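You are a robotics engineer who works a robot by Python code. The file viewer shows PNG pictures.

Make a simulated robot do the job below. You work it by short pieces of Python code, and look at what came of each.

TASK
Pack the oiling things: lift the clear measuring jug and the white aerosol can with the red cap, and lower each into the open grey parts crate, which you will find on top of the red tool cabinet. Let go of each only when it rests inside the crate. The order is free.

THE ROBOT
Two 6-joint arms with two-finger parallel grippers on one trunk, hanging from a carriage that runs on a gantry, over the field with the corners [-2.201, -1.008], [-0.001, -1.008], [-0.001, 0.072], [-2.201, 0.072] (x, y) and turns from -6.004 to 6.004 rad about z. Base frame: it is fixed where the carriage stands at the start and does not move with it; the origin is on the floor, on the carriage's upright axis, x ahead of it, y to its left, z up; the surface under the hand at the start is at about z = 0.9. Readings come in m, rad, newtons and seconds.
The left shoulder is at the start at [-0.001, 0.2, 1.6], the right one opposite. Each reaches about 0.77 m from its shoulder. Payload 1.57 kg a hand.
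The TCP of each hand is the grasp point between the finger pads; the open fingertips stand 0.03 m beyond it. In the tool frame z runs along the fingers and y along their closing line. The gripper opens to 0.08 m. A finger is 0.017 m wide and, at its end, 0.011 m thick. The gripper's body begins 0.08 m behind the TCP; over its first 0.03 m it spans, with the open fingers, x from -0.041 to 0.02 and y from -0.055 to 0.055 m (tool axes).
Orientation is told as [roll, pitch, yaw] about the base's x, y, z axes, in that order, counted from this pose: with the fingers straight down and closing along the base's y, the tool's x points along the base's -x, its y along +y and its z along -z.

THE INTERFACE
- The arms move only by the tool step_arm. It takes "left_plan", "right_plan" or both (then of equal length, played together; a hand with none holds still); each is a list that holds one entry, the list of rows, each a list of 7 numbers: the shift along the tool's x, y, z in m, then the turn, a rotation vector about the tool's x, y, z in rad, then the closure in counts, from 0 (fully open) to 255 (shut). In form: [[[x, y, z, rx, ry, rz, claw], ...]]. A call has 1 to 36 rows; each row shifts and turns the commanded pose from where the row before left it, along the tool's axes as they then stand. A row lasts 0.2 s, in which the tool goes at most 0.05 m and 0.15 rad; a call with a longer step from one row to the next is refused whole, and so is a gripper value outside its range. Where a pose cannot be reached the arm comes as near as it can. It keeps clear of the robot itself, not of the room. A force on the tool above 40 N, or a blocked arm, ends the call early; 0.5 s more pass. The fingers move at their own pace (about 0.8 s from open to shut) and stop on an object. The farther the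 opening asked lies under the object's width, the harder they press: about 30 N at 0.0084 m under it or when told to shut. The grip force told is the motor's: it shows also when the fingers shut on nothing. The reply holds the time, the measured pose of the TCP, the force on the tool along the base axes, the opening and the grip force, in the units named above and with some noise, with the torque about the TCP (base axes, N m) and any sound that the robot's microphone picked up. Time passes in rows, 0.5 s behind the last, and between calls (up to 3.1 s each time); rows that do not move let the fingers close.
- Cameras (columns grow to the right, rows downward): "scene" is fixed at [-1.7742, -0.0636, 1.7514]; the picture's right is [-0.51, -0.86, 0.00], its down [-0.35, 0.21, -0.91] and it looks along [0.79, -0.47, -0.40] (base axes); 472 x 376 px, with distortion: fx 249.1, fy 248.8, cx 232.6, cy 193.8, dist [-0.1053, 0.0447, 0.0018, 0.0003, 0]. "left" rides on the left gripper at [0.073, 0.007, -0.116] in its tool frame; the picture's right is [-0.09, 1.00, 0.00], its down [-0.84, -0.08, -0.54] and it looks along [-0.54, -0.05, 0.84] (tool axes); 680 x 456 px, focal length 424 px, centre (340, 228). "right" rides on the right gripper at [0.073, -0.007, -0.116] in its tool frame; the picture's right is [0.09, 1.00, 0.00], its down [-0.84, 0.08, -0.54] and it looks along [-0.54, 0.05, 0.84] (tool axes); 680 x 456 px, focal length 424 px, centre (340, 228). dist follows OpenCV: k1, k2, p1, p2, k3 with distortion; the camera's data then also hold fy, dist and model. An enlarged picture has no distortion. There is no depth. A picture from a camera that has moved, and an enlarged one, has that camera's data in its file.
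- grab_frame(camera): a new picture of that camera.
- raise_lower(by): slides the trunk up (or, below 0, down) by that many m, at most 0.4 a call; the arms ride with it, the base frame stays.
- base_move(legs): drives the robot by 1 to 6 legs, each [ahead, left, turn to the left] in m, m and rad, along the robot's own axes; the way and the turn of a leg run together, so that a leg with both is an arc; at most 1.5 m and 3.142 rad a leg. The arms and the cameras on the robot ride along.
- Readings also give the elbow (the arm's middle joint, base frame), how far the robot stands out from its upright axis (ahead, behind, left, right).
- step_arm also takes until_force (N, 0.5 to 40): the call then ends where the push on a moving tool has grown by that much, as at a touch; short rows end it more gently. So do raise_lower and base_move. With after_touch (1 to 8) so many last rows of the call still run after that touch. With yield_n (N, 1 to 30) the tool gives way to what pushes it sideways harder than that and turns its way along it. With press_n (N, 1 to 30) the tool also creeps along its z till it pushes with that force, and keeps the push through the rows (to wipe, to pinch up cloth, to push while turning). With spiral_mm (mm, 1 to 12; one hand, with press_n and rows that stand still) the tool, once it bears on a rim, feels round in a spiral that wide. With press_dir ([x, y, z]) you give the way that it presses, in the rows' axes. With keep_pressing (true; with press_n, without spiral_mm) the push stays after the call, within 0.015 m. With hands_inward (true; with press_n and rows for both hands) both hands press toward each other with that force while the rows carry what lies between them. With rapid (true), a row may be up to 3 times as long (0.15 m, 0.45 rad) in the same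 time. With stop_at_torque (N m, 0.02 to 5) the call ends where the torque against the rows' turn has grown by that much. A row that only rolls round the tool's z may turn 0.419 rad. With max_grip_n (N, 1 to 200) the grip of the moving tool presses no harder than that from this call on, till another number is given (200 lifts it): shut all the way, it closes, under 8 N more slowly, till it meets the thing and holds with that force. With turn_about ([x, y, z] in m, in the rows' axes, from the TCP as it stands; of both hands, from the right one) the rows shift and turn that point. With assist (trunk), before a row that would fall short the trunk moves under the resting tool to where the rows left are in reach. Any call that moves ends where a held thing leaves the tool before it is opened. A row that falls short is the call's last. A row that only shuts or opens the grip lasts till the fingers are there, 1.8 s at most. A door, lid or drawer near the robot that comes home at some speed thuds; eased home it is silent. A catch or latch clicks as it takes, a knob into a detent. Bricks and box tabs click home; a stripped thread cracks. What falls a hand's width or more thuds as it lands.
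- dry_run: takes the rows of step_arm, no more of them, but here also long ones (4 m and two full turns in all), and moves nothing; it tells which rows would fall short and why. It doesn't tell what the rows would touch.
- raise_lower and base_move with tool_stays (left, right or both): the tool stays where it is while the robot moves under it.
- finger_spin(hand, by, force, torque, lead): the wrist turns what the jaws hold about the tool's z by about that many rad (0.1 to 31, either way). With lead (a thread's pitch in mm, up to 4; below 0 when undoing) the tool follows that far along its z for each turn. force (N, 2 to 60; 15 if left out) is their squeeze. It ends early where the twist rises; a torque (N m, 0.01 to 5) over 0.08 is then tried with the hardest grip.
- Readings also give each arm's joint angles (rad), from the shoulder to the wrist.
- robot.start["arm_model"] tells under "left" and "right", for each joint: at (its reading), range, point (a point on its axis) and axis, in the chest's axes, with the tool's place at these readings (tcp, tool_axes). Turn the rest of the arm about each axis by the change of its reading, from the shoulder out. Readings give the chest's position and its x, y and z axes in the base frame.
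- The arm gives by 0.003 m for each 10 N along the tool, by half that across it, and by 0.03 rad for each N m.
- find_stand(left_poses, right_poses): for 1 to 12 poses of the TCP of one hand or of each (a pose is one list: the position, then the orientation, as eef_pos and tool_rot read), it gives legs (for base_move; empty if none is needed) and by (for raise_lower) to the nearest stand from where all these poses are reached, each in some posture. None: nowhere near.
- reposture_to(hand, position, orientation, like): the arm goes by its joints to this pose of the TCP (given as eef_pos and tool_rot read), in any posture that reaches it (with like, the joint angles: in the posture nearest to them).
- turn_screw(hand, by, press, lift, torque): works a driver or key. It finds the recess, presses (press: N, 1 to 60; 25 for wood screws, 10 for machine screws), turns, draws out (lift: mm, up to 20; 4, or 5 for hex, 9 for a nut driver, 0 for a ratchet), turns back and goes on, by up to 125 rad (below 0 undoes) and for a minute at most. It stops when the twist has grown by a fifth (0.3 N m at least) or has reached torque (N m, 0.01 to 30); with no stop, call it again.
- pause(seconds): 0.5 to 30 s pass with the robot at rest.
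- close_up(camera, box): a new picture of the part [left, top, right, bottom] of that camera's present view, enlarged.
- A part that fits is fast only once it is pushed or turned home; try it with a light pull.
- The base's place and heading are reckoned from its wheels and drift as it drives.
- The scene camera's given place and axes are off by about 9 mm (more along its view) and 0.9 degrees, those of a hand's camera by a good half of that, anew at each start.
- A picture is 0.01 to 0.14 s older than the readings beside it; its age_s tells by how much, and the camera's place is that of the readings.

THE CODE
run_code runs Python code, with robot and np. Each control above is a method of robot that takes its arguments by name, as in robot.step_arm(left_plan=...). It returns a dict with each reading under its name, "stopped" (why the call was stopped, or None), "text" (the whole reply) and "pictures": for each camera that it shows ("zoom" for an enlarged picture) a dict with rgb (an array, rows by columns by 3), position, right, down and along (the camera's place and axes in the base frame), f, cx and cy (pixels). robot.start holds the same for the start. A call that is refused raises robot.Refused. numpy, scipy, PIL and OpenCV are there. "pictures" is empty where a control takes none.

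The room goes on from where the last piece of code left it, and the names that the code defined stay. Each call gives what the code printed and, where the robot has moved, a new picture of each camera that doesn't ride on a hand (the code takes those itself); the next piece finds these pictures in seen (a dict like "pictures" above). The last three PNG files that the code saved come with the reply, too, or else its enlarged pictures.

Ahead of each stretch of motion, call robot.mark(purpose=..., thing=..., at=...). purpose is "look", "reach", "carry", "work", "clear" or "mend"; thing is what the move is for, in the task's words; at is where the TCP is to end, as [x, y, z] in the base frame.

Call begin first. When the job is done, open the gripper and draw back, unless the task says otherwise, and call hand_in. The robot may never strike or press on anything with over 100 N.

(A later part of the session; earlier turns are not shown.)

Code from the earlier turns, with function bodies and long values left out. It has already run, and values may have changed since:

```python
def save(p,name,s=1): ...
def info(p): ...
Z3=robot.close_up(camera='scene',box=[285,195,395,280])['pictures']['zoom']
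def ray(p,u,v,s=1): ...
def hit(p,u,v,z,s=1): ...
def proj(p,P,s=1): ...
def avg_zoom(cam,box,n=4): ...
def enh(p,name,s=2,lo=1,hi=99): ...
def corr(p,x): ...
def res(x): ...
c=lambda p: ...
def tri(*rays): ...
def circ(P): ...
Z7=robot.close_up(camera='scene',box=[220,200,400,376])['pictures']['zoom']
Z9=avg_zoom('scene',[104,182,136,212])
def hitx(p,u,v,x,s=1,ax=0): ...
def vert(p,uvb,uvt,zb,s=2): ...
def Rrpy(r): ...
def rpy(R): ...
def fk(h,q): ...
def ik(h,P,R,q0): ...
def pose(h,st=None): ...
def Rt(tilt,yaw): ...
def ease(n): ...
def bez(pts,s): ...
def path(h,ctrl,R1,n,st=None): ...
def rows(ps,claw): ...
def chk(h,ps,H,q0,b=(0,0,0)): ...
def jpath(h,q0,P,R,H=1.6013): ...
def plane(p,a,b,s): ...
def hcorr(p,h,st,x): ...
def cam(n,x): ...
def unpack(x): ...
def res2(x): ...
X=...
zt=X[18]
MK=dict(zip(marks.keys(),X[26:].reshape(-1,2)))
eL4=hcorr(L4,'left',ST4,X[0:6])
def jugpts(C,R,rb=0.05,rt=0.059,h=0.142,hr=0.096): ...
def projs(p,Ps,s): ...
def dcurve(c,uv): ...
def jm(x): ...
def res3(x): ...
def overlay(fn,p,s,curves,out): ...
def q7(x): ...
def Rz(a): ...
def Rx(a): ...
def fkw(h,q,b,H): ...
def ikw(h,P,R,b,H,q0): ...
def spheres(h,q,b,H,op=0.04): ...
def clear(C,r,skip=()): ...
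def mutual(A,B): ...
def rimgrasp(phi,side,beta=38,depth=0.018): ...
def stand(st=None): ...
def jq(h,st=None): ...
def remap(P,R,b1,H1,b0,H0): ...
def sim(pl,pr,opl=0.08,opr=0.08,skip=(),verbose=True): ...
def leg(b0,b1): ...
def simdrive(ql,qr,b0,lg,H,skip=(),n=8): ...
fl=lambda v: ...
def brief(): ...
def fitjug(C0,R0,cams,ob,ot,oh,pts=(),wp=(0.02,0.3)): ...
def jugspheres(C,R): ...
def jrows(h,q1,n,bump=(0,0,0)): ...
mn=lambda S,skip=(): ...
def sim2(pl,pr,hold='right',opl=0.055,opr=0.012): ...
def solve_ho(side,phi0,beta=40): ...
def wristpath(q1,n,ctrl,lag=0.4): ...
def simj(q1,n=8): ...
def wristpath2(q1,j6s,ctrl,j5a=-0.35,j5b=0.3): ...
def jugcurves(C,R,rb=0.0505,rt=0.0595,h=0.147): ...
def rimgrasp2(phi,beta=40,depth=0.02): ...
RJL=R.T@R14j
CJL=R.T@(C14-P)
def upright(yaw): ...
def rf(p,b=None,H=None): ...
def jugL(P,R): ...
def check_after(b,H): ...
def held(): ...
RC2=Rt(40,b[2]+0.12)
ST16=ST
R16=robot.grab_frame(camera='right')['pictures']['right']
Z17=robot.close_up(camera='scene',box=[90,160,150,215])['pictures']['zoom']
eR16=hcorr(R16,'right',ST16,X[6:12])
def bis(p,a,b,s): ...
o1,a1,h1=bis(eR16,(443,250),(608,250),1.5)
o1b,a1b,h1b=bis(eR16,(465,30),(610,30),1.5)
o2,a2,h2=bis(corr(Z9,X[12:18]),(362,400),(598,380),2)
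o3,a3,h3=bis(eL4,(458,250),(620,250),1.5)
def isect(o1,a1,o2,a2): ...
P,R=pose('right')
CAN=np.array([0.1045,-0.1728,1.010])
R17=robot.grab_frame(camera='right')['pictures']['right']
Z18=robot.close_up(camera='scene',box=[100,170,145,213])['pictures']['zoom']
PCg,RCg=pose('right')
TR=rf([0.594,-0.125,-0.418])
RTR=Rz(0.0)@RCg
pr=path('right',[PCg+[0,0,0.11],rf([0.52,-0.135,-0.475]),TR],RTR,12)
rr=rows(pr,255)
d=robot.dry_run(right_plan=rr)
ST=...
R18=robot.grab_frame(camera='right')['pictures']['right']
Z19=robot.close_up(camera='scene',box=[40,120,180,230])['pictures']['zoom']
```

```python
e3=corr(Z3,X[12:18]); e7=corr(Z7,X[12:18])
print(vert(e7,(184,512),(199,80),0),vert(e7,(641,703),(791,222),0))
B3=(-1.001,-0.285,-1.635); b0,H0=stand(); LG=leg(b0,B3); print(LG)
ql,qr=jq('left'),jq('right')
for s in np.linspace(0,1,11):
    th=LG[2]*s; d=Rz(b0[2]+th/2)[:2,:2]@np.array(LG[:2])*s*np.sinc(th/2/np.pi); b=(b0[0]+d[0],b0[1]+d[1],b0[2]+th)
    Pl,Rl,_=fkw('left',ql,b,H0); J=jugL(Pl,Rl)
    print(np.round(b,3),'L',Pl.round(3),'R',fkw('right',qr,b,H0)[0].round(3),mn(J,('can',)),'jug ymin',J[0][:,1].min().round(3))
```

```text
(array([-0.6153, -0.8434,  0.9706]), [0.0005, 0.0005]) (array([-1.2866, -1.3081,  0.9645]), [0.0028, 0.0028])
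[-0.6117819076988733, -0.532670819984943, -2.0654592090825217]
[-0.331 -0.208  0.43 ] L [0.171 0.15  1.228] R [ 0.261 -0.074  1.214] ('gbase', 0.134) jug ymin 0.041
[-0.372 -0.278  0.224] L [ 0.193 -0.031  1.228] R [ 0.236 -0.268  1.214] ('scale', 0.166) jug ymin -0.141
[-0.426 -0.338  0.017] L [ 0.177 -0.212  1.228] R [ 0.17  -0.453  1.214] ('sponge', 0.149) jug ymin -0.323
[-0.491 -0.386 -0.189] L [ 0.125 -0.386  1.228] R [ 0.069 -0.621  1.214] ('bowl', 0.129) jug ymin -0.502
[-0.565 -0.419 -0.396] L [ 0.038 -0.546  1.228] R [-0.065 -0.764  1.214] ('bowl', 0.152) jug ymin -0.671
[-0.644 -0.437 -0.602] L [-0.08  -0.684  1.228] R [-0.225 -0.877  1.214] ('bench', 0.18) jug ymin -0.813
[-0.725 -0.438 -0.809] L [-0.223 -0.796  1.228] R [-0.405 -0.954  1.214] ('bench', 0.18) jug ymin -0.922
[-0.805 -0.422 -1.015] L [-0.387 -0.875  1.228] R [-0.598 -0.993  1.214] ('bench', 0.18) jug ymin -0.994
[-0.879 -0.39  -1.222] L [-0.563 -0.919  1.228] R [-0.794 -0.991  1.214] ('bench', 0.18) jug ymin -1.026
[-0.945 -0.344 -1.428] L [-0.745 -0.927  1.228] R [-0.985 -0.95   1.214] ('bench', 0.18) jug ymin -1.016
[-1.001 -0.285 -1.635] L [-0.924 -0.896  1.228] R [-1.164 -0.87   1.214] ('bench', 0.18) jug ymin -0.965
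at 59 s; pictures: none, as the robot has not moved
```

```python
B3=(-1.002,-0.30,-1.635); Bm=((b0[0]+B3[0])/2,(b0[1]+B3[1])/2-0.01,(b0[2]+B3[2])/2)
LGS=[leg(b0,Bm),leg(Bm,B3)]; print(LGS)
for bb,lg in((b0,LGS[0]),(Bm,LGS[1])):
  for s in np.linspace(0,1,5)[1:]:
    th=lg[2]*s; d=Rz(bb[2]+th/2)[:2,:2]@np.array(lg[:2])*s*np.sinc(th/2/np.pi); b=(bb[0]+d[0],bb[1]+d[1],bb[2]+th)
    Pl,Rl,_=fkw('left',ql,b,H0); J=jugL(Pl,Rl); print(np.round(b,3),fkw('right',qr,b,H0)[0].round(3),J[0][:,1].min().round(3))
robot.mark(purpose='carry',thing='clear measuring jug and white aerosol can, to the grey parts crate',at=[-0.925,-0.91,1.228])
ST=robot.base_move(legs=LGS); brief(); ST20=ST; print(ST['robot x, y, heading'])
R20=robot.grab_frame(camera='right')['pictures']['right']; save(R20,'r20.png',1.5)
L20=robot.grab_frame(camera='left')['pictures']['left']; save(L20,'l20.png',1.5)
Z20=robot.close_up(camera='scene',box=[230,130,410,290])['pictures']['zoom']; save(Z20,'z20.png',2)
```

```text
[[-0.34462838184378847, -0.08835857263651714, -1.0327296045412608], [-0.11955561153468566, -0.33207552036512666, -1.0327296045412608]]
[-0.406 -0.255  0.172] [ 0.2   -0.276  1.214] -0.147
[-0.491 -0.28  -0.086] [ 0.09  -0.456  1.214] -0.327
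[-0.58  -0.284 -0.344] [-0.063 -0.602  1.214] -0.502
[-0.666 -0.264 -0.602] [-0.248 -0.704  1.214] -0.64
[-0.744 -0.306 -0.86 ] [-0.451 -0.838  1.214] -0.814
[-0.829 -0.326 -1.119] [-0.682 -0.916  1.214] -0.934
[-0.917 -0.324 -1.377] [-0.926 -0.932  1.214] -0.99
[-1.002 -0.3   -1.635] [-1.165 -0.885  1.214] -0.98
stopped: None | stand [-1.0063 -0.3    -1.6398] 1.6323
left [-0.9331, -0.9121, 1.2284] [-0.087, -0.705, -1.744] w 0.0098 gf 30.2 F [0.5, 0.8, -0.9] M [-0.02, -0.08, 0.02] q [-0.106, 0.745, 0.0, 0.827, 0.113, -0.871, -0.072]
right [-1.1725, -0.8834, 1.2141] [-0.001, -0.698, -1.511] w 0.0656 gf 29.9 F [0.1, -0.4, -2.3] M [-0.02, -0.02, 0.03] q [-0.124, 0.689, 0.0, 0.881, 0.002, -0.871, -0.003]
[-1.0035, -0.2982, -1.637]
at 65 s; pictures: scene, r20.png, l20.png, z20.png
```

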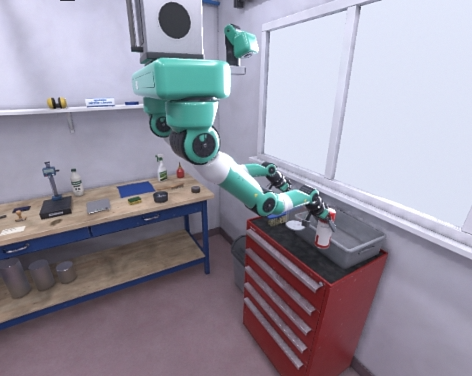

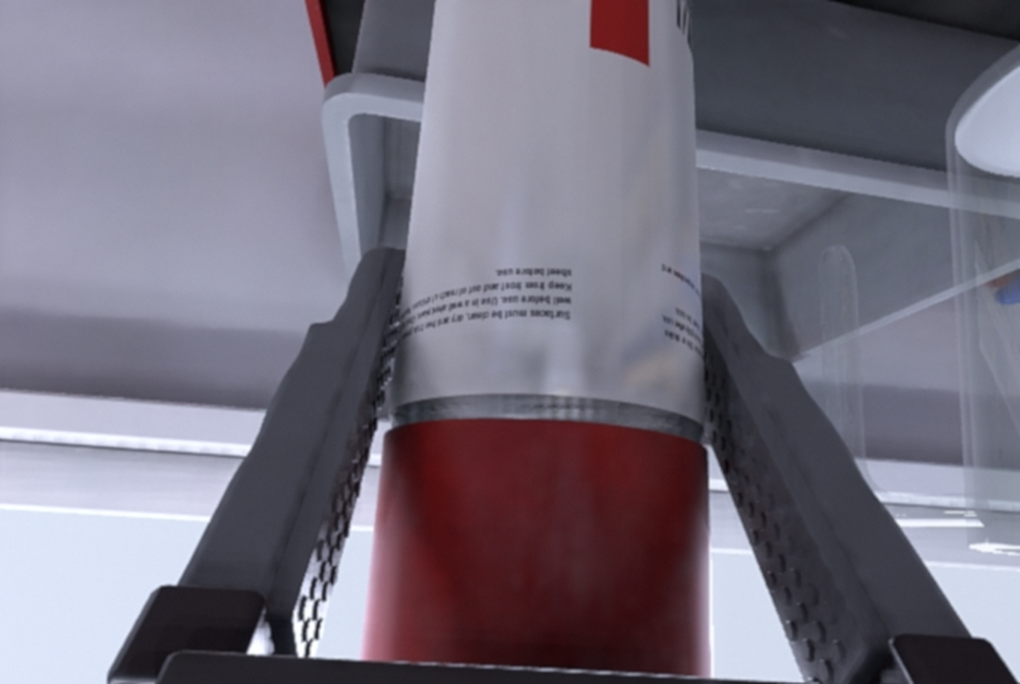

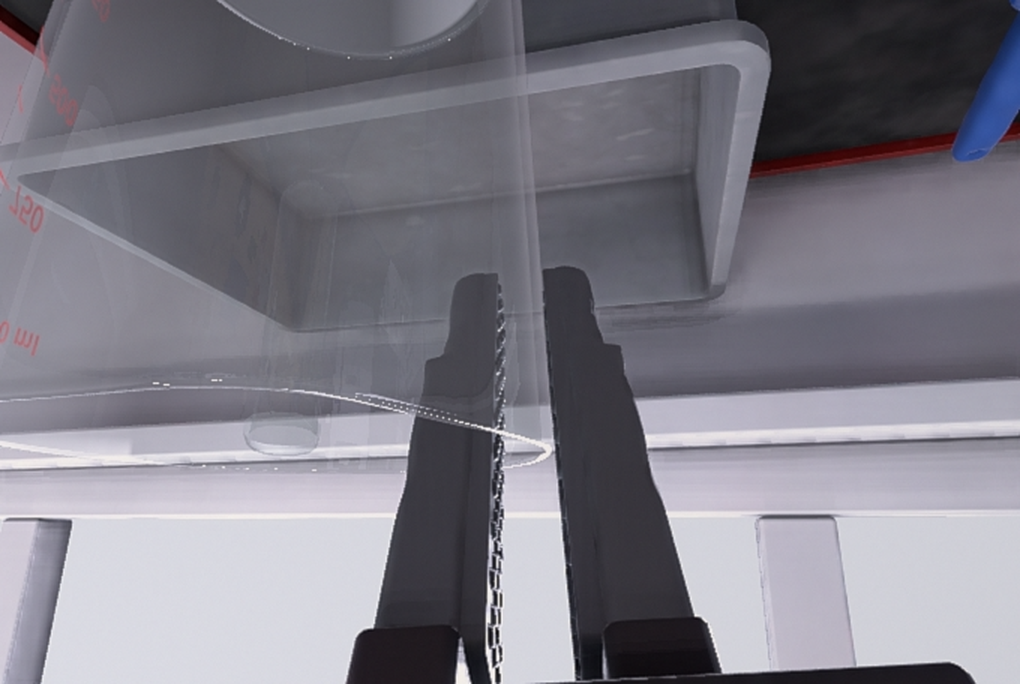

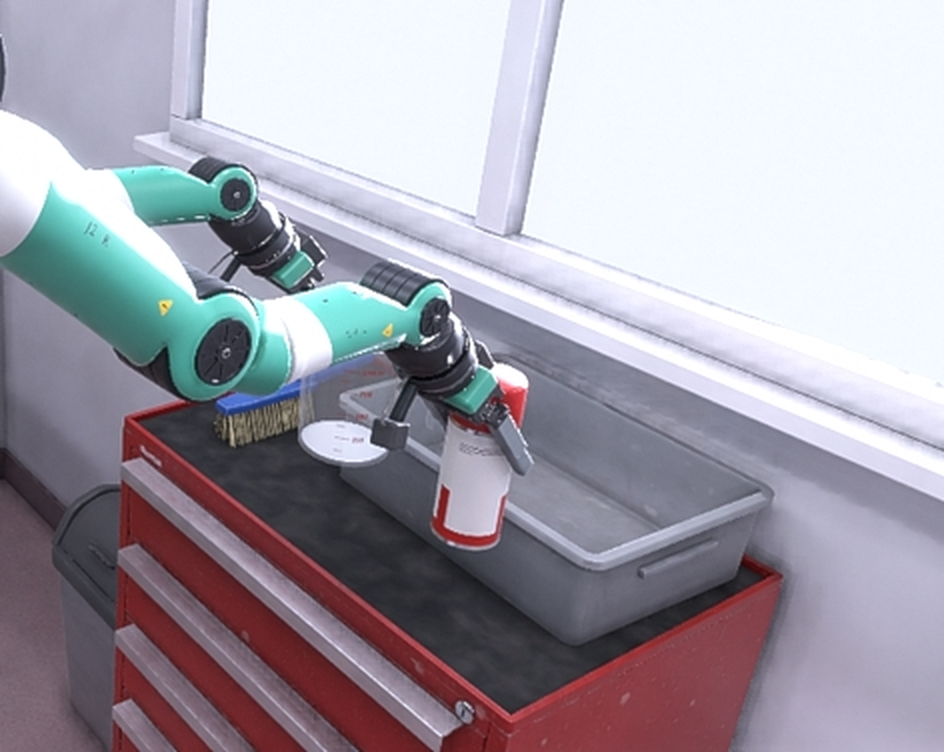

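```python
eR20=hcorr(R20,'right',ST20,X[6:12]); eL20=hcorr(L20,'left',ST20,X[0:6]); e20=corr(Z20,X[12:18])
NL=tri(ray(eL20,740,63,1.5),ray(e3,94,180,2)); NR=tri(ray(eL20,14,178,1.5),ray(eR20,347,113,1.5),ray(e3,540,468,2))
FL=tri(ray(eL20,711,287,1.5),ray(eR20,793,362,1.5),ray(e3,362,104,2)); FR=tri(ray(eL20,293,332,1.5),ray(e3,845,350,2))
print(NL,NR,FL,FR,sep='\n')
print('hand only NR',tri(ray(eL20,14,178,1.5),ray(eR20,347,113,1.5)),'FL',tri(ray(eL20,711,287,1.5),ray(eR20,793,362,1.5)))
print('floor',tri(ray(eL20,692,172,1.5),ray(eR20,768,250,1.5),ray(e3,350,242,2)),tri(ray(eL20,692,172,1.5),ray(eR20,768,250,1.5)))
P,R=pose('right'); print('scene check: tip',proj(e20,P+R@[0,-0.04,0.03],2),(524,469),'can base',circ([hit(e20,*uv,P[2]-0.11,2) for uv in[(431,530),(445,543),(470,550),(492,547),(502,540)]]),P)
# sill: lower front edge as a line along x
n1,d1=plane(eL20,(650,399),(1015,378),1.5); n2,d2=plane(e20,(560,357),(940,499),2)
print('sill lower edge',np.linalg.solve([n1[1:],n2[1:]],[d1+n1[0]*1.0,d2+n2[0]*1.0]))
print('cabinet back',hit(eL20,900,155,0.965,1.5))
Pl,Rl=pose('left'); print('jug base',Pl+Rl@CJL,Rl@RJL[:,2],circ([hit(e20,*uv,1.103,2) for uv in[(299,440),(315,460),(350,468),(385,460)]]))
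```

```text
(array([-0.8706, -1.0154,  1.0808]), [0.0012, 0.0012])
(array([-1.2459, -0.996 ,  1.0799]), [0.0024, 0.0015, 0.0021])
(array([-0.8822, -1.2762,  1.0812]), [0.002, 0.0013, 0.0019])
(array([-1.2592, -1.2666,  1.0824]), [0.0044, 0.0044])
hand only NR (array([-1.248 , -0.9988,  1.0789]), [0.0012, 0.0012]) FL (array([-0.8829, -1.2722,  1.0816]), [0.001, 0.001])
floor (array([-0.89  , -1.2867,  0.9654]), [0.0034, 0.0016, 0.0037]) (array([-0.8893, -1.2921,  0.9643]), [0.0016, 0.0016])
scene check: tip [527.2825 467.1007] (524, 469) can base (array([-1.1722, -0.8827]), np.float64(0.034750377833577345), np.float64(0.0007259204506059603)) [-1.1725 -0.8834  1.2141]
sill lower edge [-1.1086  1.1998]
cabinet back [-0.7249 -1.3155  0.965 ]
jug base [-0.9866 -0.9006  1.1001] [0.0031 0.0002 1.    ] (array([-0.9878, -0.893 ]), np.float64(0.049842799654755646), np.float64(0.0007056365117109692))
at 65 s; pictures: none, as the robot has not moved
```

```python
def yz(p,a,s):
    o,d=ray(p,*a,s); return o[1:],d[1:]/abs(d[1])
for nm,p,s,pts in(('L',eL20,1.5,[(850,386),(850,424),(850,441),(850,516)]),('R',eR20,1.5,[(100,398),(100,434),(100,450),(100,512)]),('S',e20,2,[(700,409),(700,388),(700,372),(700,345),(700,301)])):
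    for a in pts:
        o,d=yz(p,a,s); print(nm,a,[round(float(o[1]+d[1]*(o[0]-y)),3) for y in(-1.1,-1.2,-1.25,-1.3,-1.33)])
print('line check',yz(e20,(560,357),2),yz(e20,(940,499),2),yz(eL20,(650,399),1.5),yz(eL20,(1015,378),1.5))
ZS=avg_zoom('scene',[240,145,285,185],2); save(ZS,'zs.png',2)
ZS2=avg_zoom('scene',[380,190,472,265],2); save(ZS2,'zs2.png',2)
```

```text
L (850, 386) [1.2, 1.179, 1.169, 1.159, 1.153]
L (850, 424) [1.217, 1.202, 1.195, 1.187, 1.183]
L (850, 441) [1.225, 1.212, 1.206, 1.2, 1.196]
L (850, 516) [1.257, 1.254, 1.253, 1.252, 1.252]
R (100, 398) [1.196, 1.179, 1.17, 1.162, 1.157]
R (100, 434) [1.214, 1.202, 1.197, 1.191, 1.188]
R (100, 450) [1.222, 1.213, 1.208, 1.204, 1.201]
R (100, 512) [1.252, 1.251, 1.251, 1.251, 1.251]
S (700, 409) [1.222, 1.17, 1.145, 1.119, 1.104]
S (700, 388) [1.243, 1.193, 1.169, 1.144, 1.13]
S (700, 372) [1.259, 1.211, 1.187, 1.163, 1.149]
S (700, 345) [1.285, 1.24, 1.218, 1.195, 1.182]
S (700, 301) [1.328, 1.287, 1.267, 1.247, 1.234]
line check (array([-0.0636,  1.752 ]), array([-1.    , -0.5227])) (array([-0.0636,  1.752 ]), array([-1.    , -0.4985])) (array([-0.7838,  1.264 ]), array([-1.    , -0.1995])) (array([-0.7838,  1.264 ]), array([-1.    , -0.2027]))
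at 65 s; pictures: zs.png, zs2.png
```

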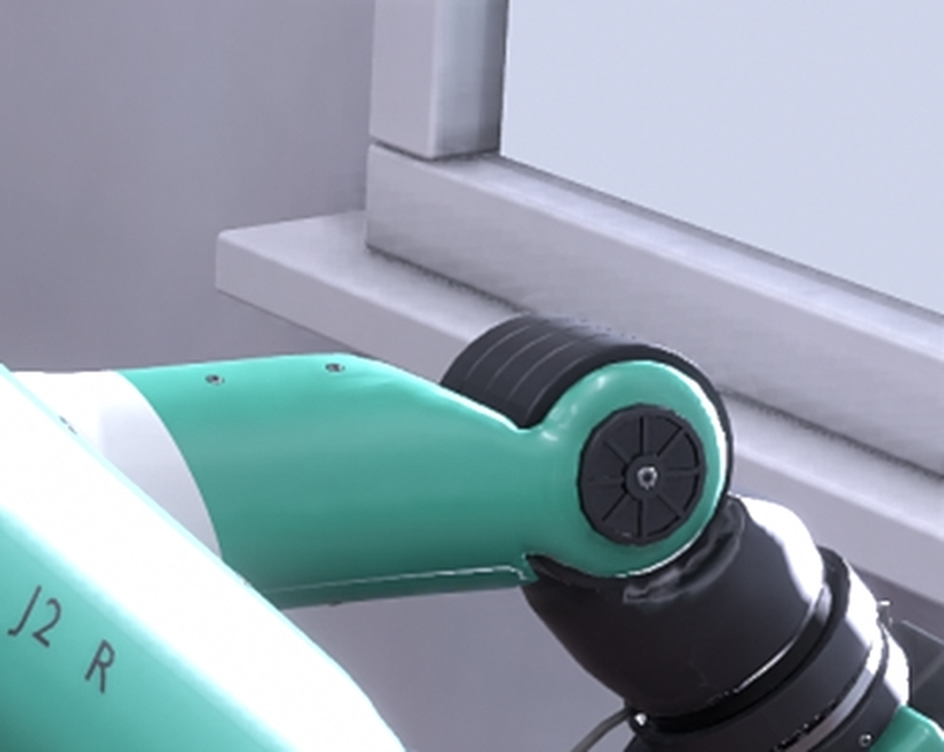

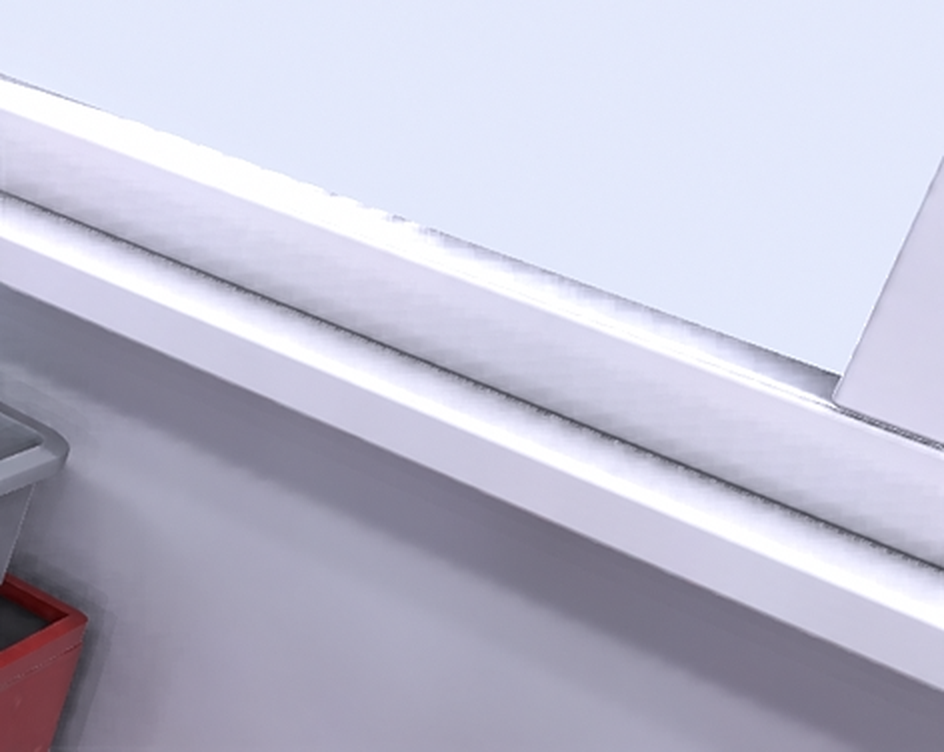

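```python
eS=corr(ZS,X[12:18]); eS2=corr(ZS2,X[12:18])
def cross2(A,B):
    t=np.linalg.solve(np.c_[A[1],-B[1]],B[0]-A[0]); return A[0]+A[1]*t[0]
for nm,sp,lp,rp in(('low',[(eS2,(0,279)),(eS2,(944,690)),(eS,(217,288))],(850,386),(100,398)),('top',[(eS2,(0,236)),(eS2,(944,630)),(eS,(217,237))],(850,424),(100,434)),('frame',[(eS2,(0,192)),(eS2,(944,568)),(eS,(367,247))],(850,441),(100,450))):
    print(nm,[cross2(yz(p,a,2),yz(eL20,lp,1.5)).round(3) for p,a in sp],[cross2(yz(p,a,2),yz(eR20,rp,1.5)).round(3) for p,a in sp])
J=jugL(Pl,Rl); print('jug extent from centre',(J[0][:,1]-J[1]).min()-(Pl+Rl@CJL)[1],(J[0][:,1]+J[1]).max()-(Pl+Rl@CJL)[1])
```

```text
low [array([-1.225,  1.174]), array([-1.22 ,  1.175]), array([-1.223,  1.175])] [array([-1.224,  1.175]), array([-1.219,  1.176]), array([-1.222,  1.175])]
top [array([-1.22 ,  1.199]), array([-1.219,  1.199]), array([-1.222,  1.199])] [array([-1.217,  1.201]), array([-1.216,  1.201]), array([-1.219,  1.2  ])]
frame [array([-1.257,  1.205]), array([-1.261,  1.204]), array([-1.26 ,  1.205])] [array([-1.25 ,  1.208]), array([-1.253,  1.208]), array([-1.253,  1.208])]
jug extent from centre -0.091642468852427 0.06286876341306158
at 65 s; pictures: none, as the robot has not moved
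```

```python
b,H=stand(); dlt=np.array([-0.989,-1.095])-(Pl+Rl@CJL)[:2]
LG=leg(b,(b[0]+dlt[0],b[1]+dlt[1],b[2])); print(LG)
robot.mark(purpose='carry',thing='clear measuring jug and white aerosol can, over the grey parts crate',at=fl(Pl+np.r_[dlt,0]))
ST=robot.base_move(legs=[LG]); brief(); ST21=ST
Pl,Rl=pose('left'); print('jug base',Pl+Rl@CJL)
R21=robot.grab_frame(camera='right')['pictures']['right']; save(R21,'r21.png',1.5)
L21=robot.grab_frame(camera='left')['pictures']['left']; save(L21,'l21.png',1.5)
Z21=robot.close_up(camera='scene',box=[280,165,400,280])['pictures']['zoom']; save(Z21,'z21.png',2)
```

```text
[0.19406224533180547, 0.010980162360143883, 0.0]
stopped: None | stand [-1.0089 -0.489  -1.6396] 1.6334
left [-0.9347, -1.0999, 1.2275] [-0.087, -0.705, -1.744] w 0.0098 gf 30.1 F [-0.2, 0.5, -1.5] M [0.02, -0.09, 0.0] q [-0.106, 0.745, 0.0, 0.827, 0.112, -0.871, -0.072]
right [-1.1751, -1.0726, 1.2132] [-0.001, -0.698, -1.511] w 0.0656 gf 29.4 F [-0.3, 0.2, -2.9] M [0.0, 0.0, 0.02] q [-0.124, 0.688, 0.0, 0.883, 0.002, -0.871, -0.003]
jug base [-0.9882 -1.0884  1.0992]
at 67 s; pictures: scene, r21.png, l21.png, z21.png
```

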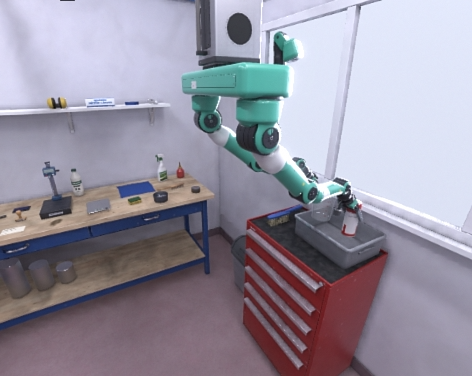

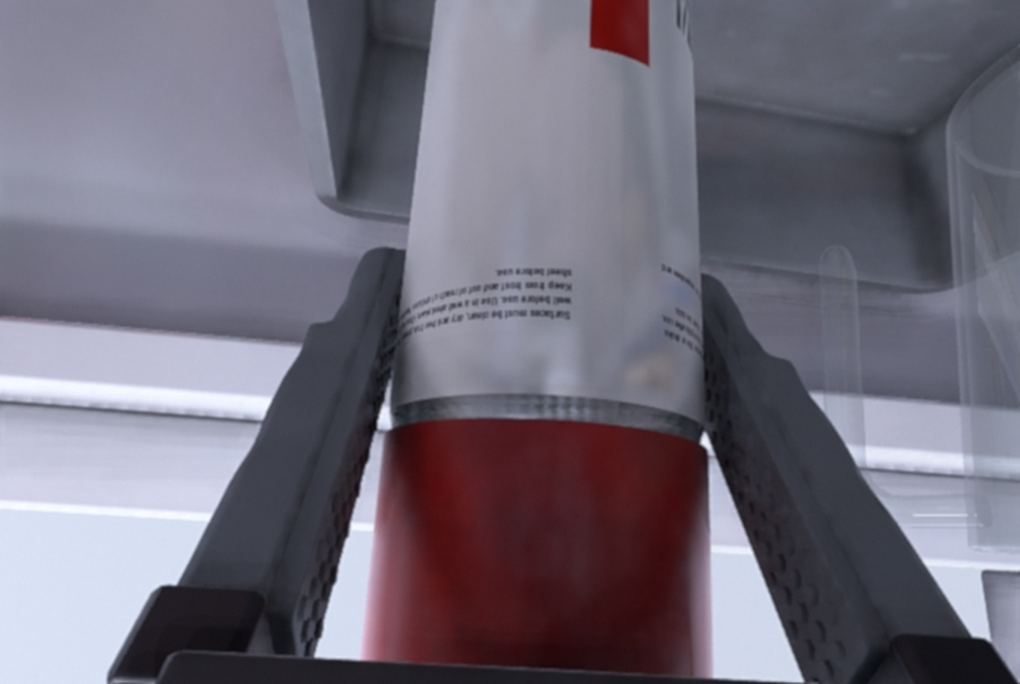

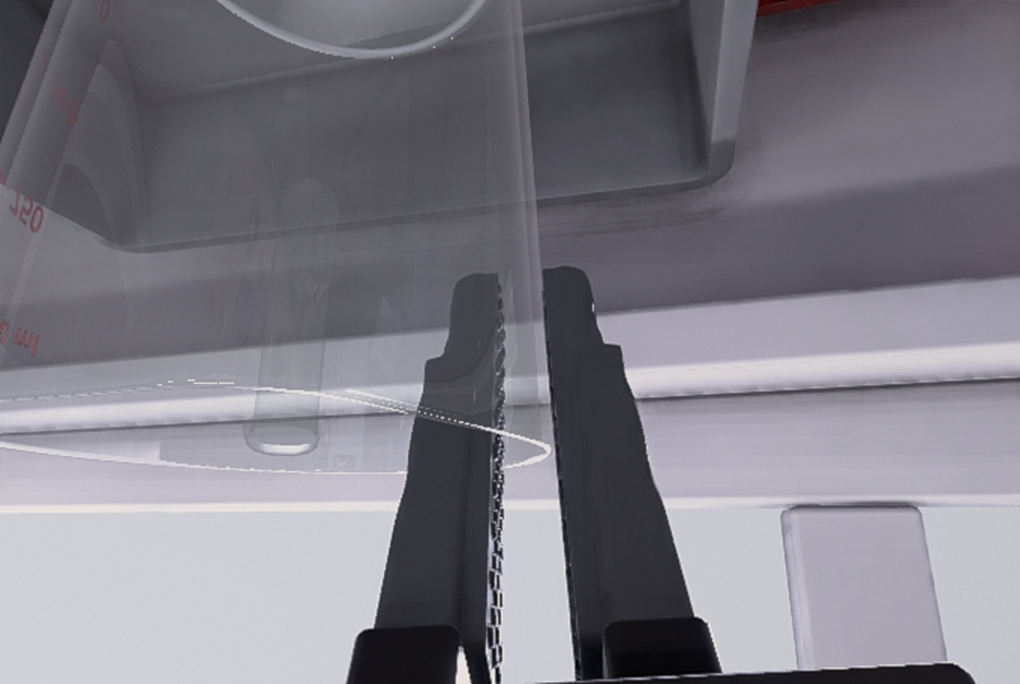

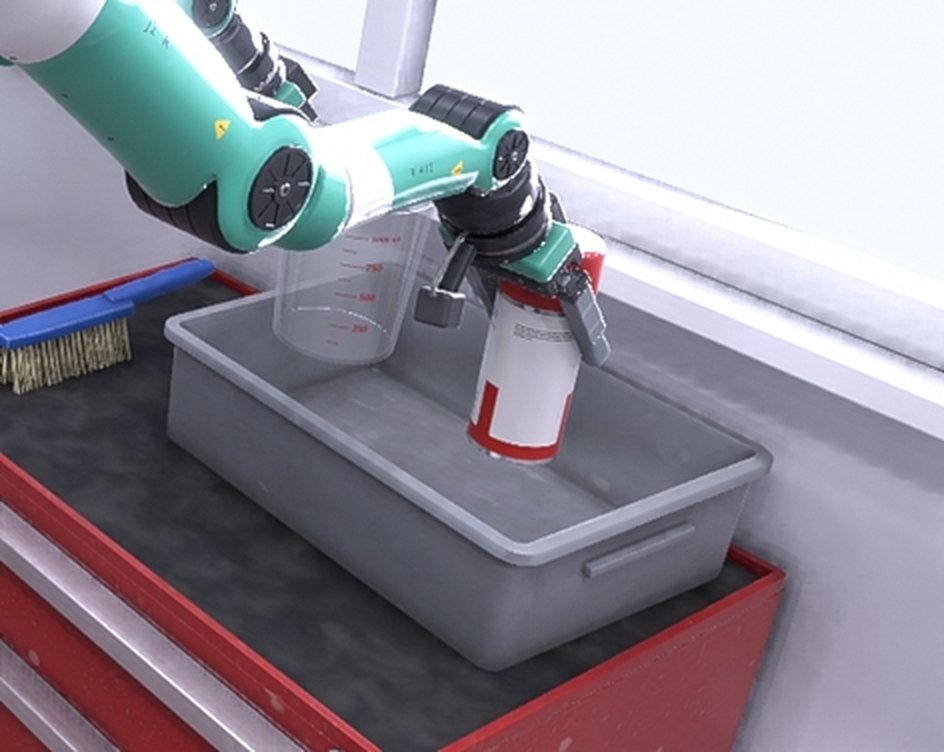

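```python
eR21=hcorr(R21,'right',ST21,X[6:12]); eL21=hcorr(L21,'left',ST21,X[0:6]); e21=corr(Z21,X[12:18])
r1,r2=hit(eR21,306,2,1.081,1.5),hit(eR21,336,195,1.081,1.5); l1,l2=hit(eL21,724,2,1.081,1.5),hit(eL21,711,150,1.081,1.5); print(r1,r2,l1,l2)
n1,n2=hit(e21,190,331,1.081,2),hit(e21,500,532,1.081,2); print('near inner rim',n1,n2)
print('jug base by scene',circ([hit(e21,*uv,1.100,2) for uv in[(274,332),(290,352),(335,365),(378,362),(392,348)]]))
print('floor',tri(ray(eL21,688,0,1.5),ray(eR21,912,134,1.5),ray(e3,350,242,2)))
Pr=pose('right')[0]
assert Pr[0]-r1[0]>0.062 and l1[0]-Pl[0]>0.04
robot.mark(purpose='carry',thing='clear measuring jug and white aerosol can, into the grey parts crate',at=fl(Pl+[0,0,-0.112]))
ST=robot.raise_lower(by=-0.112); brief(); ST22=ST
Pl,Rl=pose('left'); print('jug base',Pl+Rl@CJL,'can base',pose('right')[0][2]-0.11)
R22=robot.grab_frame(camera='right')['pictures']['right']; save(R22,'r22.png',1.5)
L22=robot.grab_frame(camera='left')['pictures']['left']; save(L22,'l22.png',1.5)
Z22=robot.close_up(camera='scene',box=[280,175,400,280])['pictures']['zoom']; save(Z22,'z22.png',2)
```

```text
[-1.2538 -1.1219  1.081 ] [-1.2612 -1.2526  1.081 ] [-0.8803 -1.1708  1.081 ] [-0.8852 -1.2663  1.081 ]
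near inner rim [-0.891  -1.0108  1.081 ] [-1.2281 -0.9907  1.081 ]
jug base by scene (array([-0.9865, -1.0824]), np.float64(0.0489667887483794), np.float64(0.0007963277928051914))
floor (array([-0.8881, -1.2862,  0.9637]), [0.003, 0.0015, 0.0019])
stopped: None | stand [-1.0082 -0.4885 -1.6396] 1.5195
left [-0.935, -1.1016, 1.1169] [-0.085, -0.705, -1.743] w 0.0098 gf 29.9 F [-0.2, 0.6, -1.9] M [-0.03, -0.09, -0.01] q [-0.106, 0.745, 0.0, 0.831, 0.112, -0.874, -0.07]
right [-1.1746, -1.0722, 1.102] [0.0, -0.696, -1.513] w 0.0656 gf 29.4 F [-0.3, 0.8, -3.1] M [-0.04, -0.03, 0.03] q [-0.122, 0.686, 0.0, 0.888, 0.003, -0.874, -0.005]
jug base [-0.9883 -1.0903  0.9885] can base 0.9920000000000001
at 69 s; pictures: scene, r22.png, l22.png, z22.png
```

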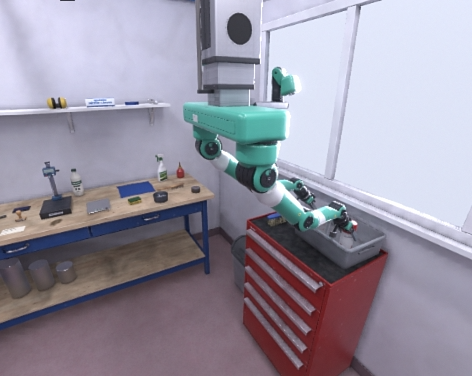

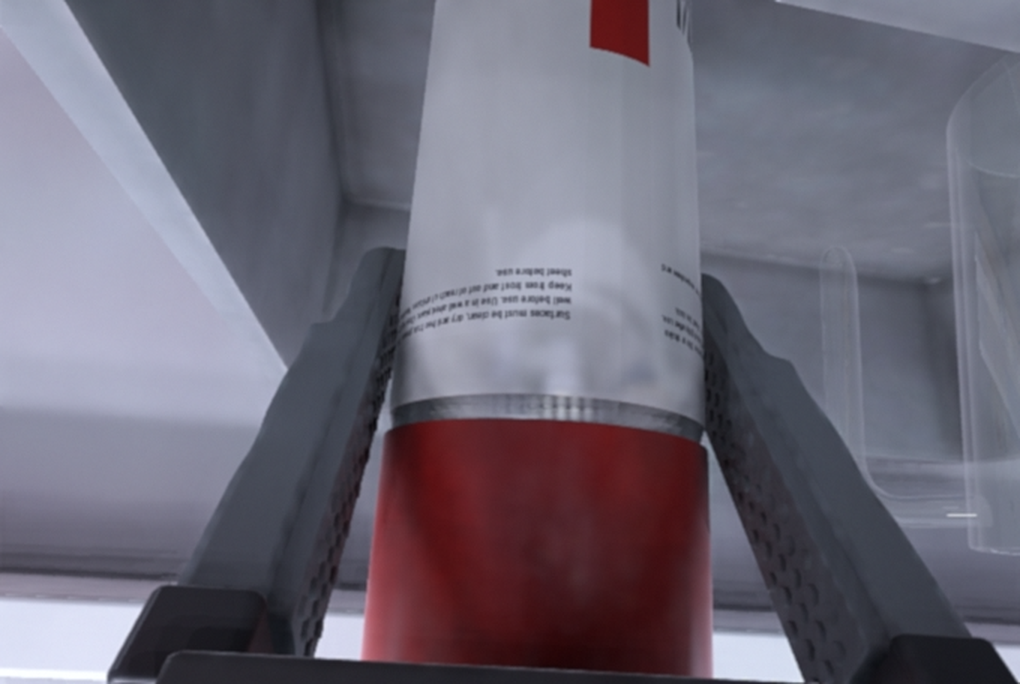

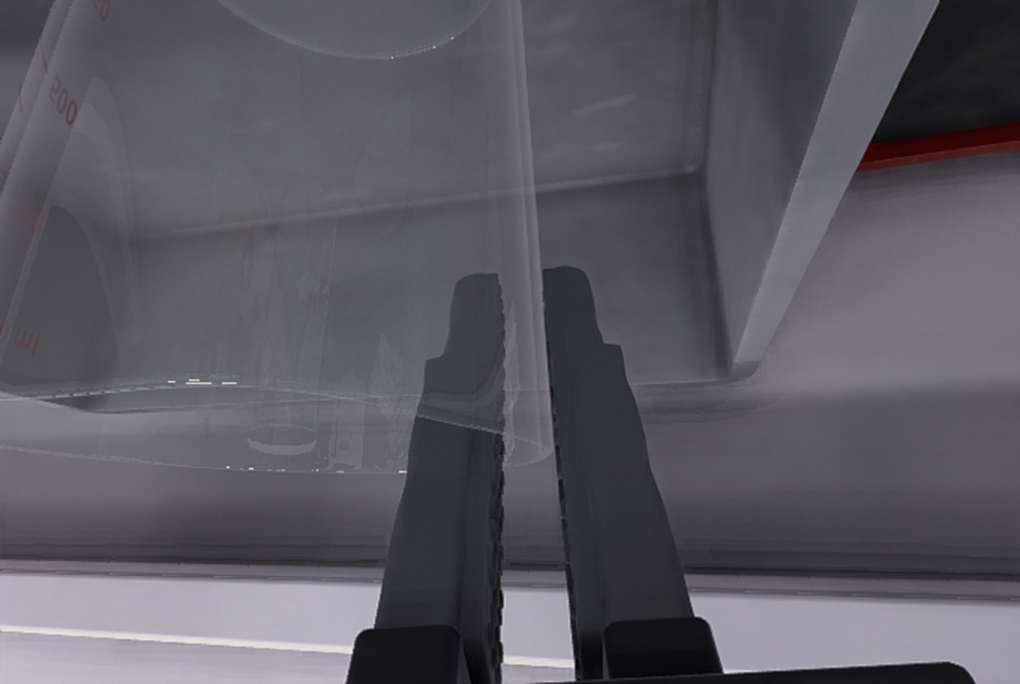

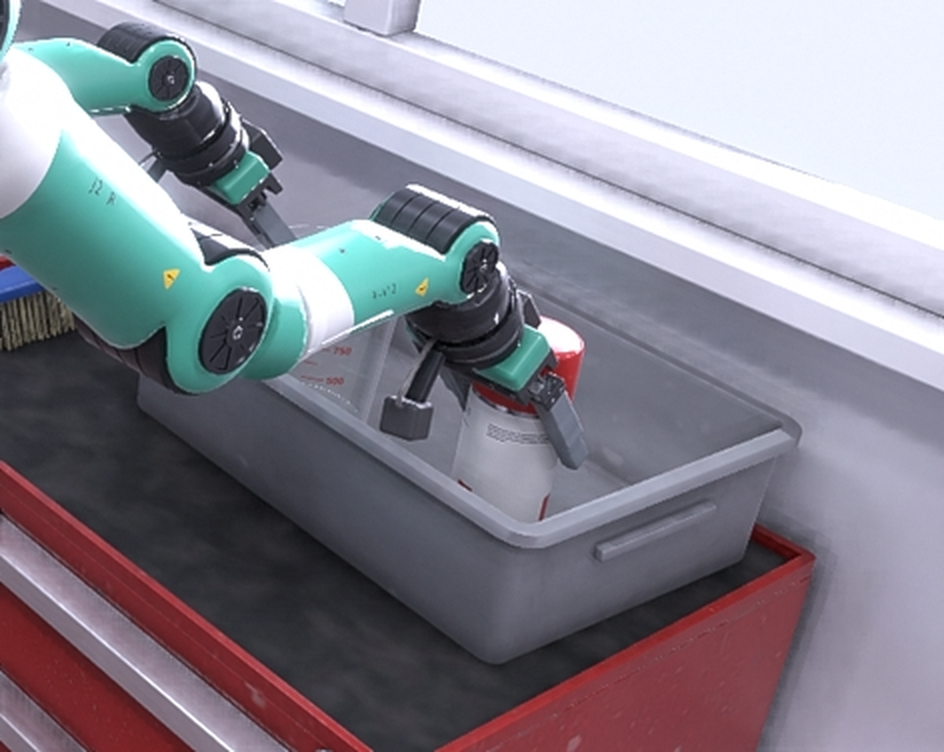

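```python
def down(h,step,n,claw=255):
    R=pose(h)[1]; return [[fl(np.r_[R.T@[0,0,-step],0,0,0,claw]) for _ in range(n)]]
rl,rr=down('left',0.003,12),down('right',0.003,12)
d=robot.dry_run(left_plan=rl,right_plan=rr); print(d['text']); assert 'every row' in d['text']
robot.mark(purpose='carry',thing='clear measuring jug and white aerosol can, onto the floor of the crate',at=fl(pose('left')[0]+[0,0,-0.025]))
ST=robot.step_arm(left_plan=rl,right_plan=rr,until_force=2.5); brief()
Pl,Rl=pose('left'); print('jug base',Pl+Rl@CJL,'can base',pose('right')[0][2]-0.11)
R23=robot.grab_frame(camera='right')['pictures']['right']; save(R23,'r23.png',1.5)
L23=robot.grab_frame(camera='left')['pictures']['left']; save(L23,'l23.png',1.5)
```

```text
every row is in reach
stopped: stopped in row 11 (left hand): the force on the tool changed by as much as was asked; the commanded pose now lies on the row's line, as far along as the tool got | stand [-1.0082 -0.4886 -1.6397] 1.5196
left [-0.9342, -1.1011, 1.0915] [-0.086, -0.705, -1.742] w 0.0098 gf 30.0 F [-0.3, -0.8, -0.5] M [-0.07, 0.0, 0.01] q [-0.105, 0.787, 0.0, 0.634, 0.133, -0.721, -0.098]
right [-1.1751, -1.0729, 1.0778] [0.0, -0.698, -1.515] w 0.0656 gf 29.9 F [-0.6, 0.4, -3.3] M [0.03, 0.02, -0.02] q [-0.124, 0.721, 0.0, 0.71, 0.003, -0.733, -0.005]
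jug base [-0.9876 -1.0898  0.9631] can base 0.9678000000000001
at 71 s; pictures: scene, r23.png, l23.png
```

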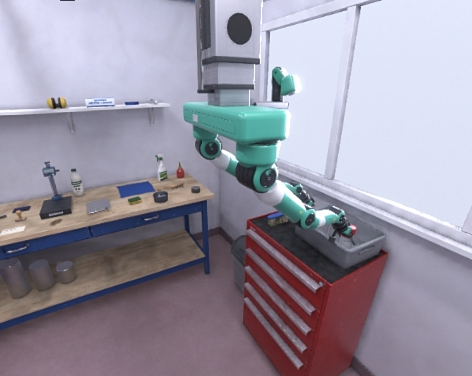

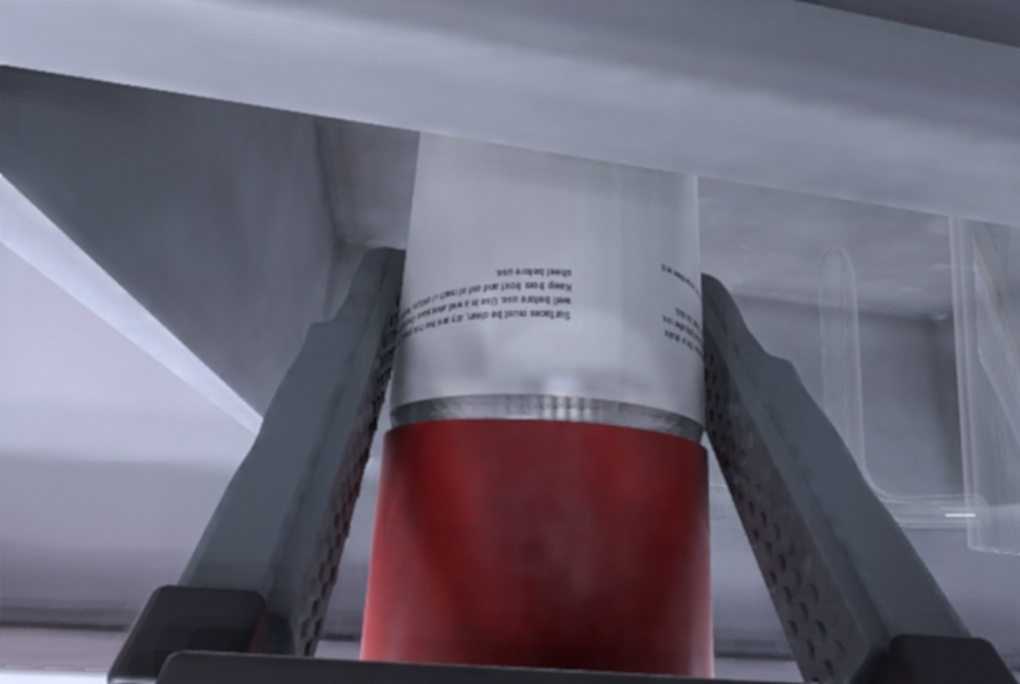

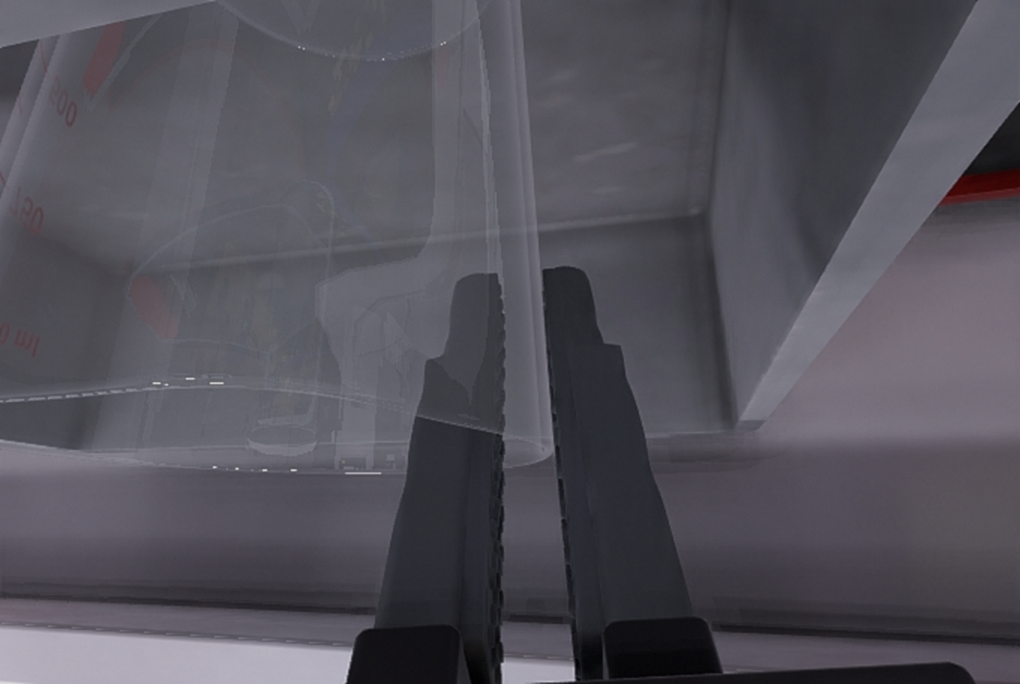

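```python
rr=down('right',0.002,8)
robot.mark(purpose='carry',thing='white aerosol can with the red cap',at=fl(pose('right')[0]+[0,0,-0.005]))
ST=robot.step_arm(right_plan=rr,until_force=3.5); brief()
print('can base',pose('right')[0][2]-0.11)
if ST['stopped']:
    ST=robot.pause(seconds=0.5); brief()
R24=robot.grab_frame(camera='right')['pictures']['right']; save(R24,'r24.png',1.5)
Z24=robot.close_up(camera='scene',box=[290,185,390,275])['pictures']['zoom']; save(Z24,'z24.png',2)
```

```text
stopped: stopped in row 3 (right hand): the force on the tool changed by as much as was asked; the commanded pose now lies on the row's line, as far along as the tool got | stand [-1.0082 -0.4886 -1.6396] 1.5196
left [-0.9342, -1.1012, 1.0916] [-0.086, -0.706, -1.744] w 0.0098 gf 29.9 F [-0.1, -1.0, -1.4] M [-0.03, -0.08, -0.01] q [-0.105, 0.787, 0.0, 0.634, 0.131, -0.721, -0.098]
right [-1.1745, -1.0724, 1.0744] [0.0, -0.698, -1.515] w 0.0656 gf 29.3 F [0.1, -0.7, -2.6] M [-0.03, -0.01, -0.03] q [-0.124, 0.721, 0.0, 0.7, 0.002, -0.721, -0.003]
can base 0.9644
stopped: None | stand [-1.0082 -0.4885 -1.6396] 1.5196
left [-0.9342, -1.1011, 1.0916] [-0.086, -0.706, -1.744] w 0.0098 gf 29.8 F [0.3, 0.4, -1.2] M [0.0, -0.09, 0.05] q [-0.105, 0.787, 0.0, 0.634, 0.131, -0.721, -0.098]
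right [-1.1744, -1.0723, 1.0744] [0.002, -0.697, -1.512] w 0.0656 gf 29.2 F [-0.3, 0.1, -2.8] M [-0.01, 0.02, -0.01] q [-0.124, 0.723, 0.0, 0.698, 0.003, -0.721, -0.003]
at 73 s; pictures: scene, r24.png, z24.png
```

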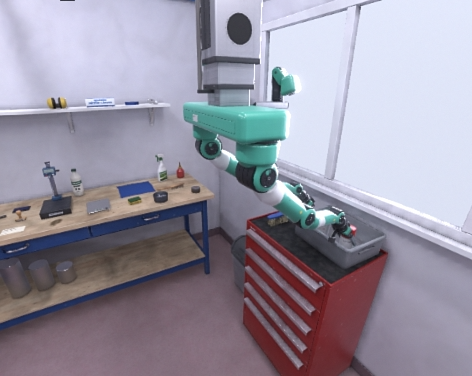

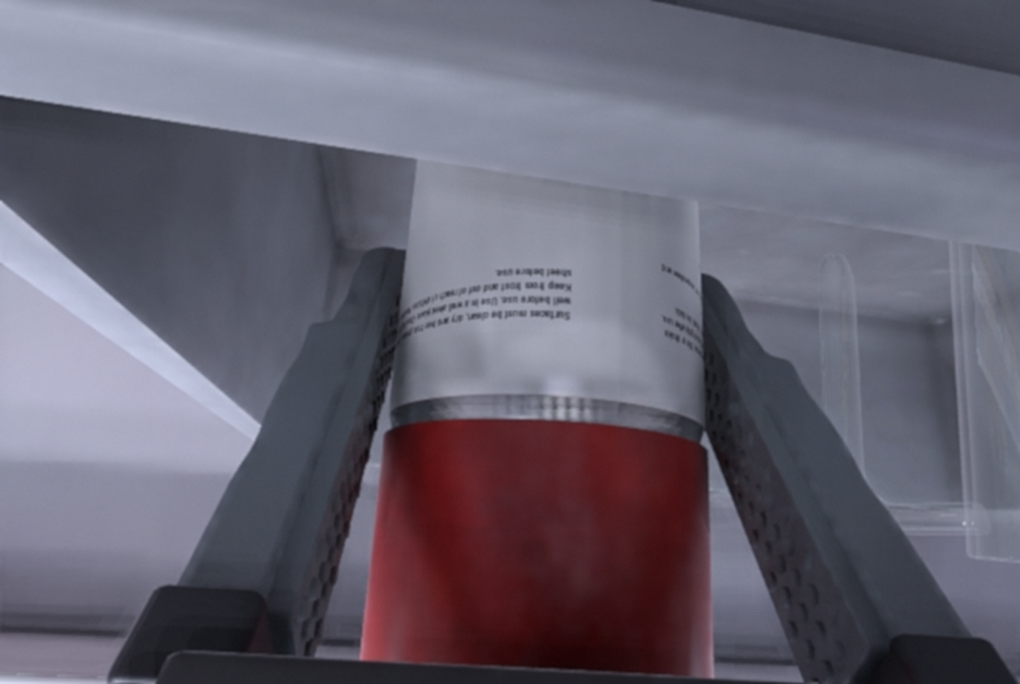

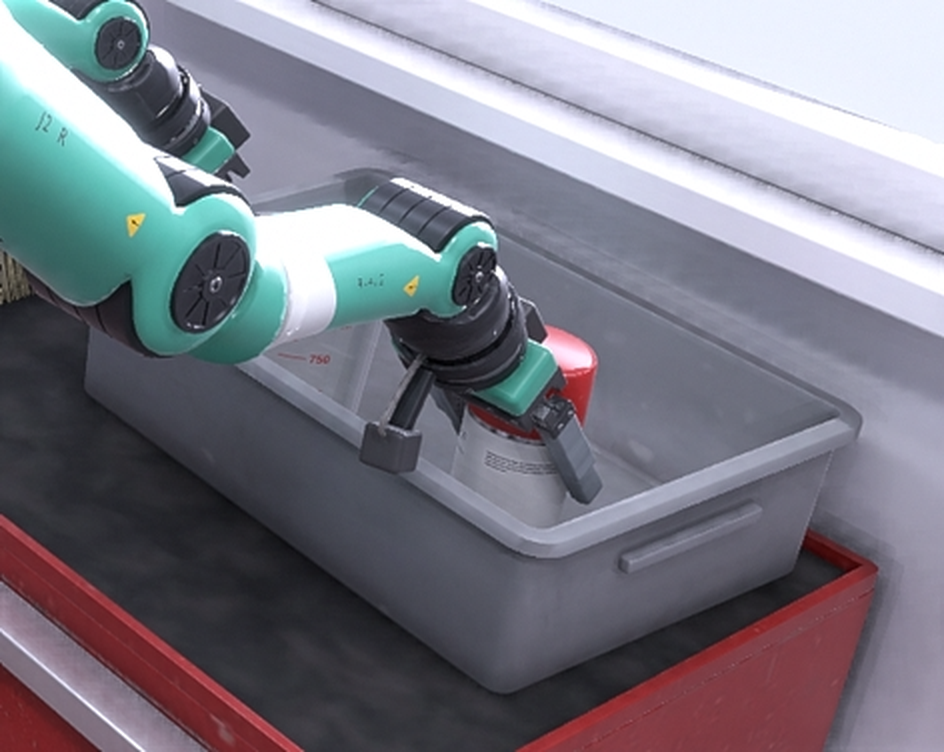

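```python
still=[[0,0,0,0,0,0,255]]*3
rl=[down('left',0.001,1)[0]+still]; rr=[down('right',0.0012,1)[0]+still]
robot.mark(purpose='carry',thing='clear measuring jug and white aerosol can, resting in the crate',at=fl(pose('left')[0]+[0,0,-0.001]))
ST=robot.step_arm(left_plan=rl,right_plan=rr); print(ST['text'])
```

```text
clock: 73.9
left_eef_pos: [-0.934, -1.101, 1.0914]
left_tool_rot: [-0.089, -0.705, -1.742]
left_wrist_force: [0.8, -0.1, 0.4]
left_mean force: [0.33, 0.1, -0.72]
left_moment: [-0.03, -0.03, 0.04]
left_grip_width: 0.0098
left_grip_force: 30.2
left_joint angles: [-0.105, 0.785, 0.0, 0.637, 0.134, -0.721, -0.099]
left_elbow: [-0.854, -0.7378, 1.3293]
right_eef_pos: [-1.1752, -1.0721, 1.0747]
right_tool_rot: [0.003, -0.7, -1.513]
right_wrist_force: [0.8, 0.1, -1.1]
right_mean force: [0.31, 0.42, -0.76]
right_moment: [-0.06, -0.03, 0.0]
right_grip_width: 0.0656
right_grip_force: 30.1
right_joint angles: [-0.122, 0.726, 0.0, 0.689, 0.005, -0.714, -0.007]
right_elbow: [-1.1939, -0.7022, 1.3169]
left joints allow a turn about the tool's z of: [2.793, -2.967]
right joints allow a turn about the tool's z of: [2.967, -2.967]
trunk travel left (down, up): [-0.52, 0.116]
robot x, y, heading: [-1.0097, -0.4856, -1.634]
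stands out: [0.633, 0.094, 0.269, 0.27]
chest position: [-1.0081, -0.4886, 1.5197]
chest axes: [[-0.0687, -0.9976, -0.0001], [0.9976, -0.0687, 0.0001], [-0.0001, -0.0001, 1.0]]
at 74 s; pictures: scene
```

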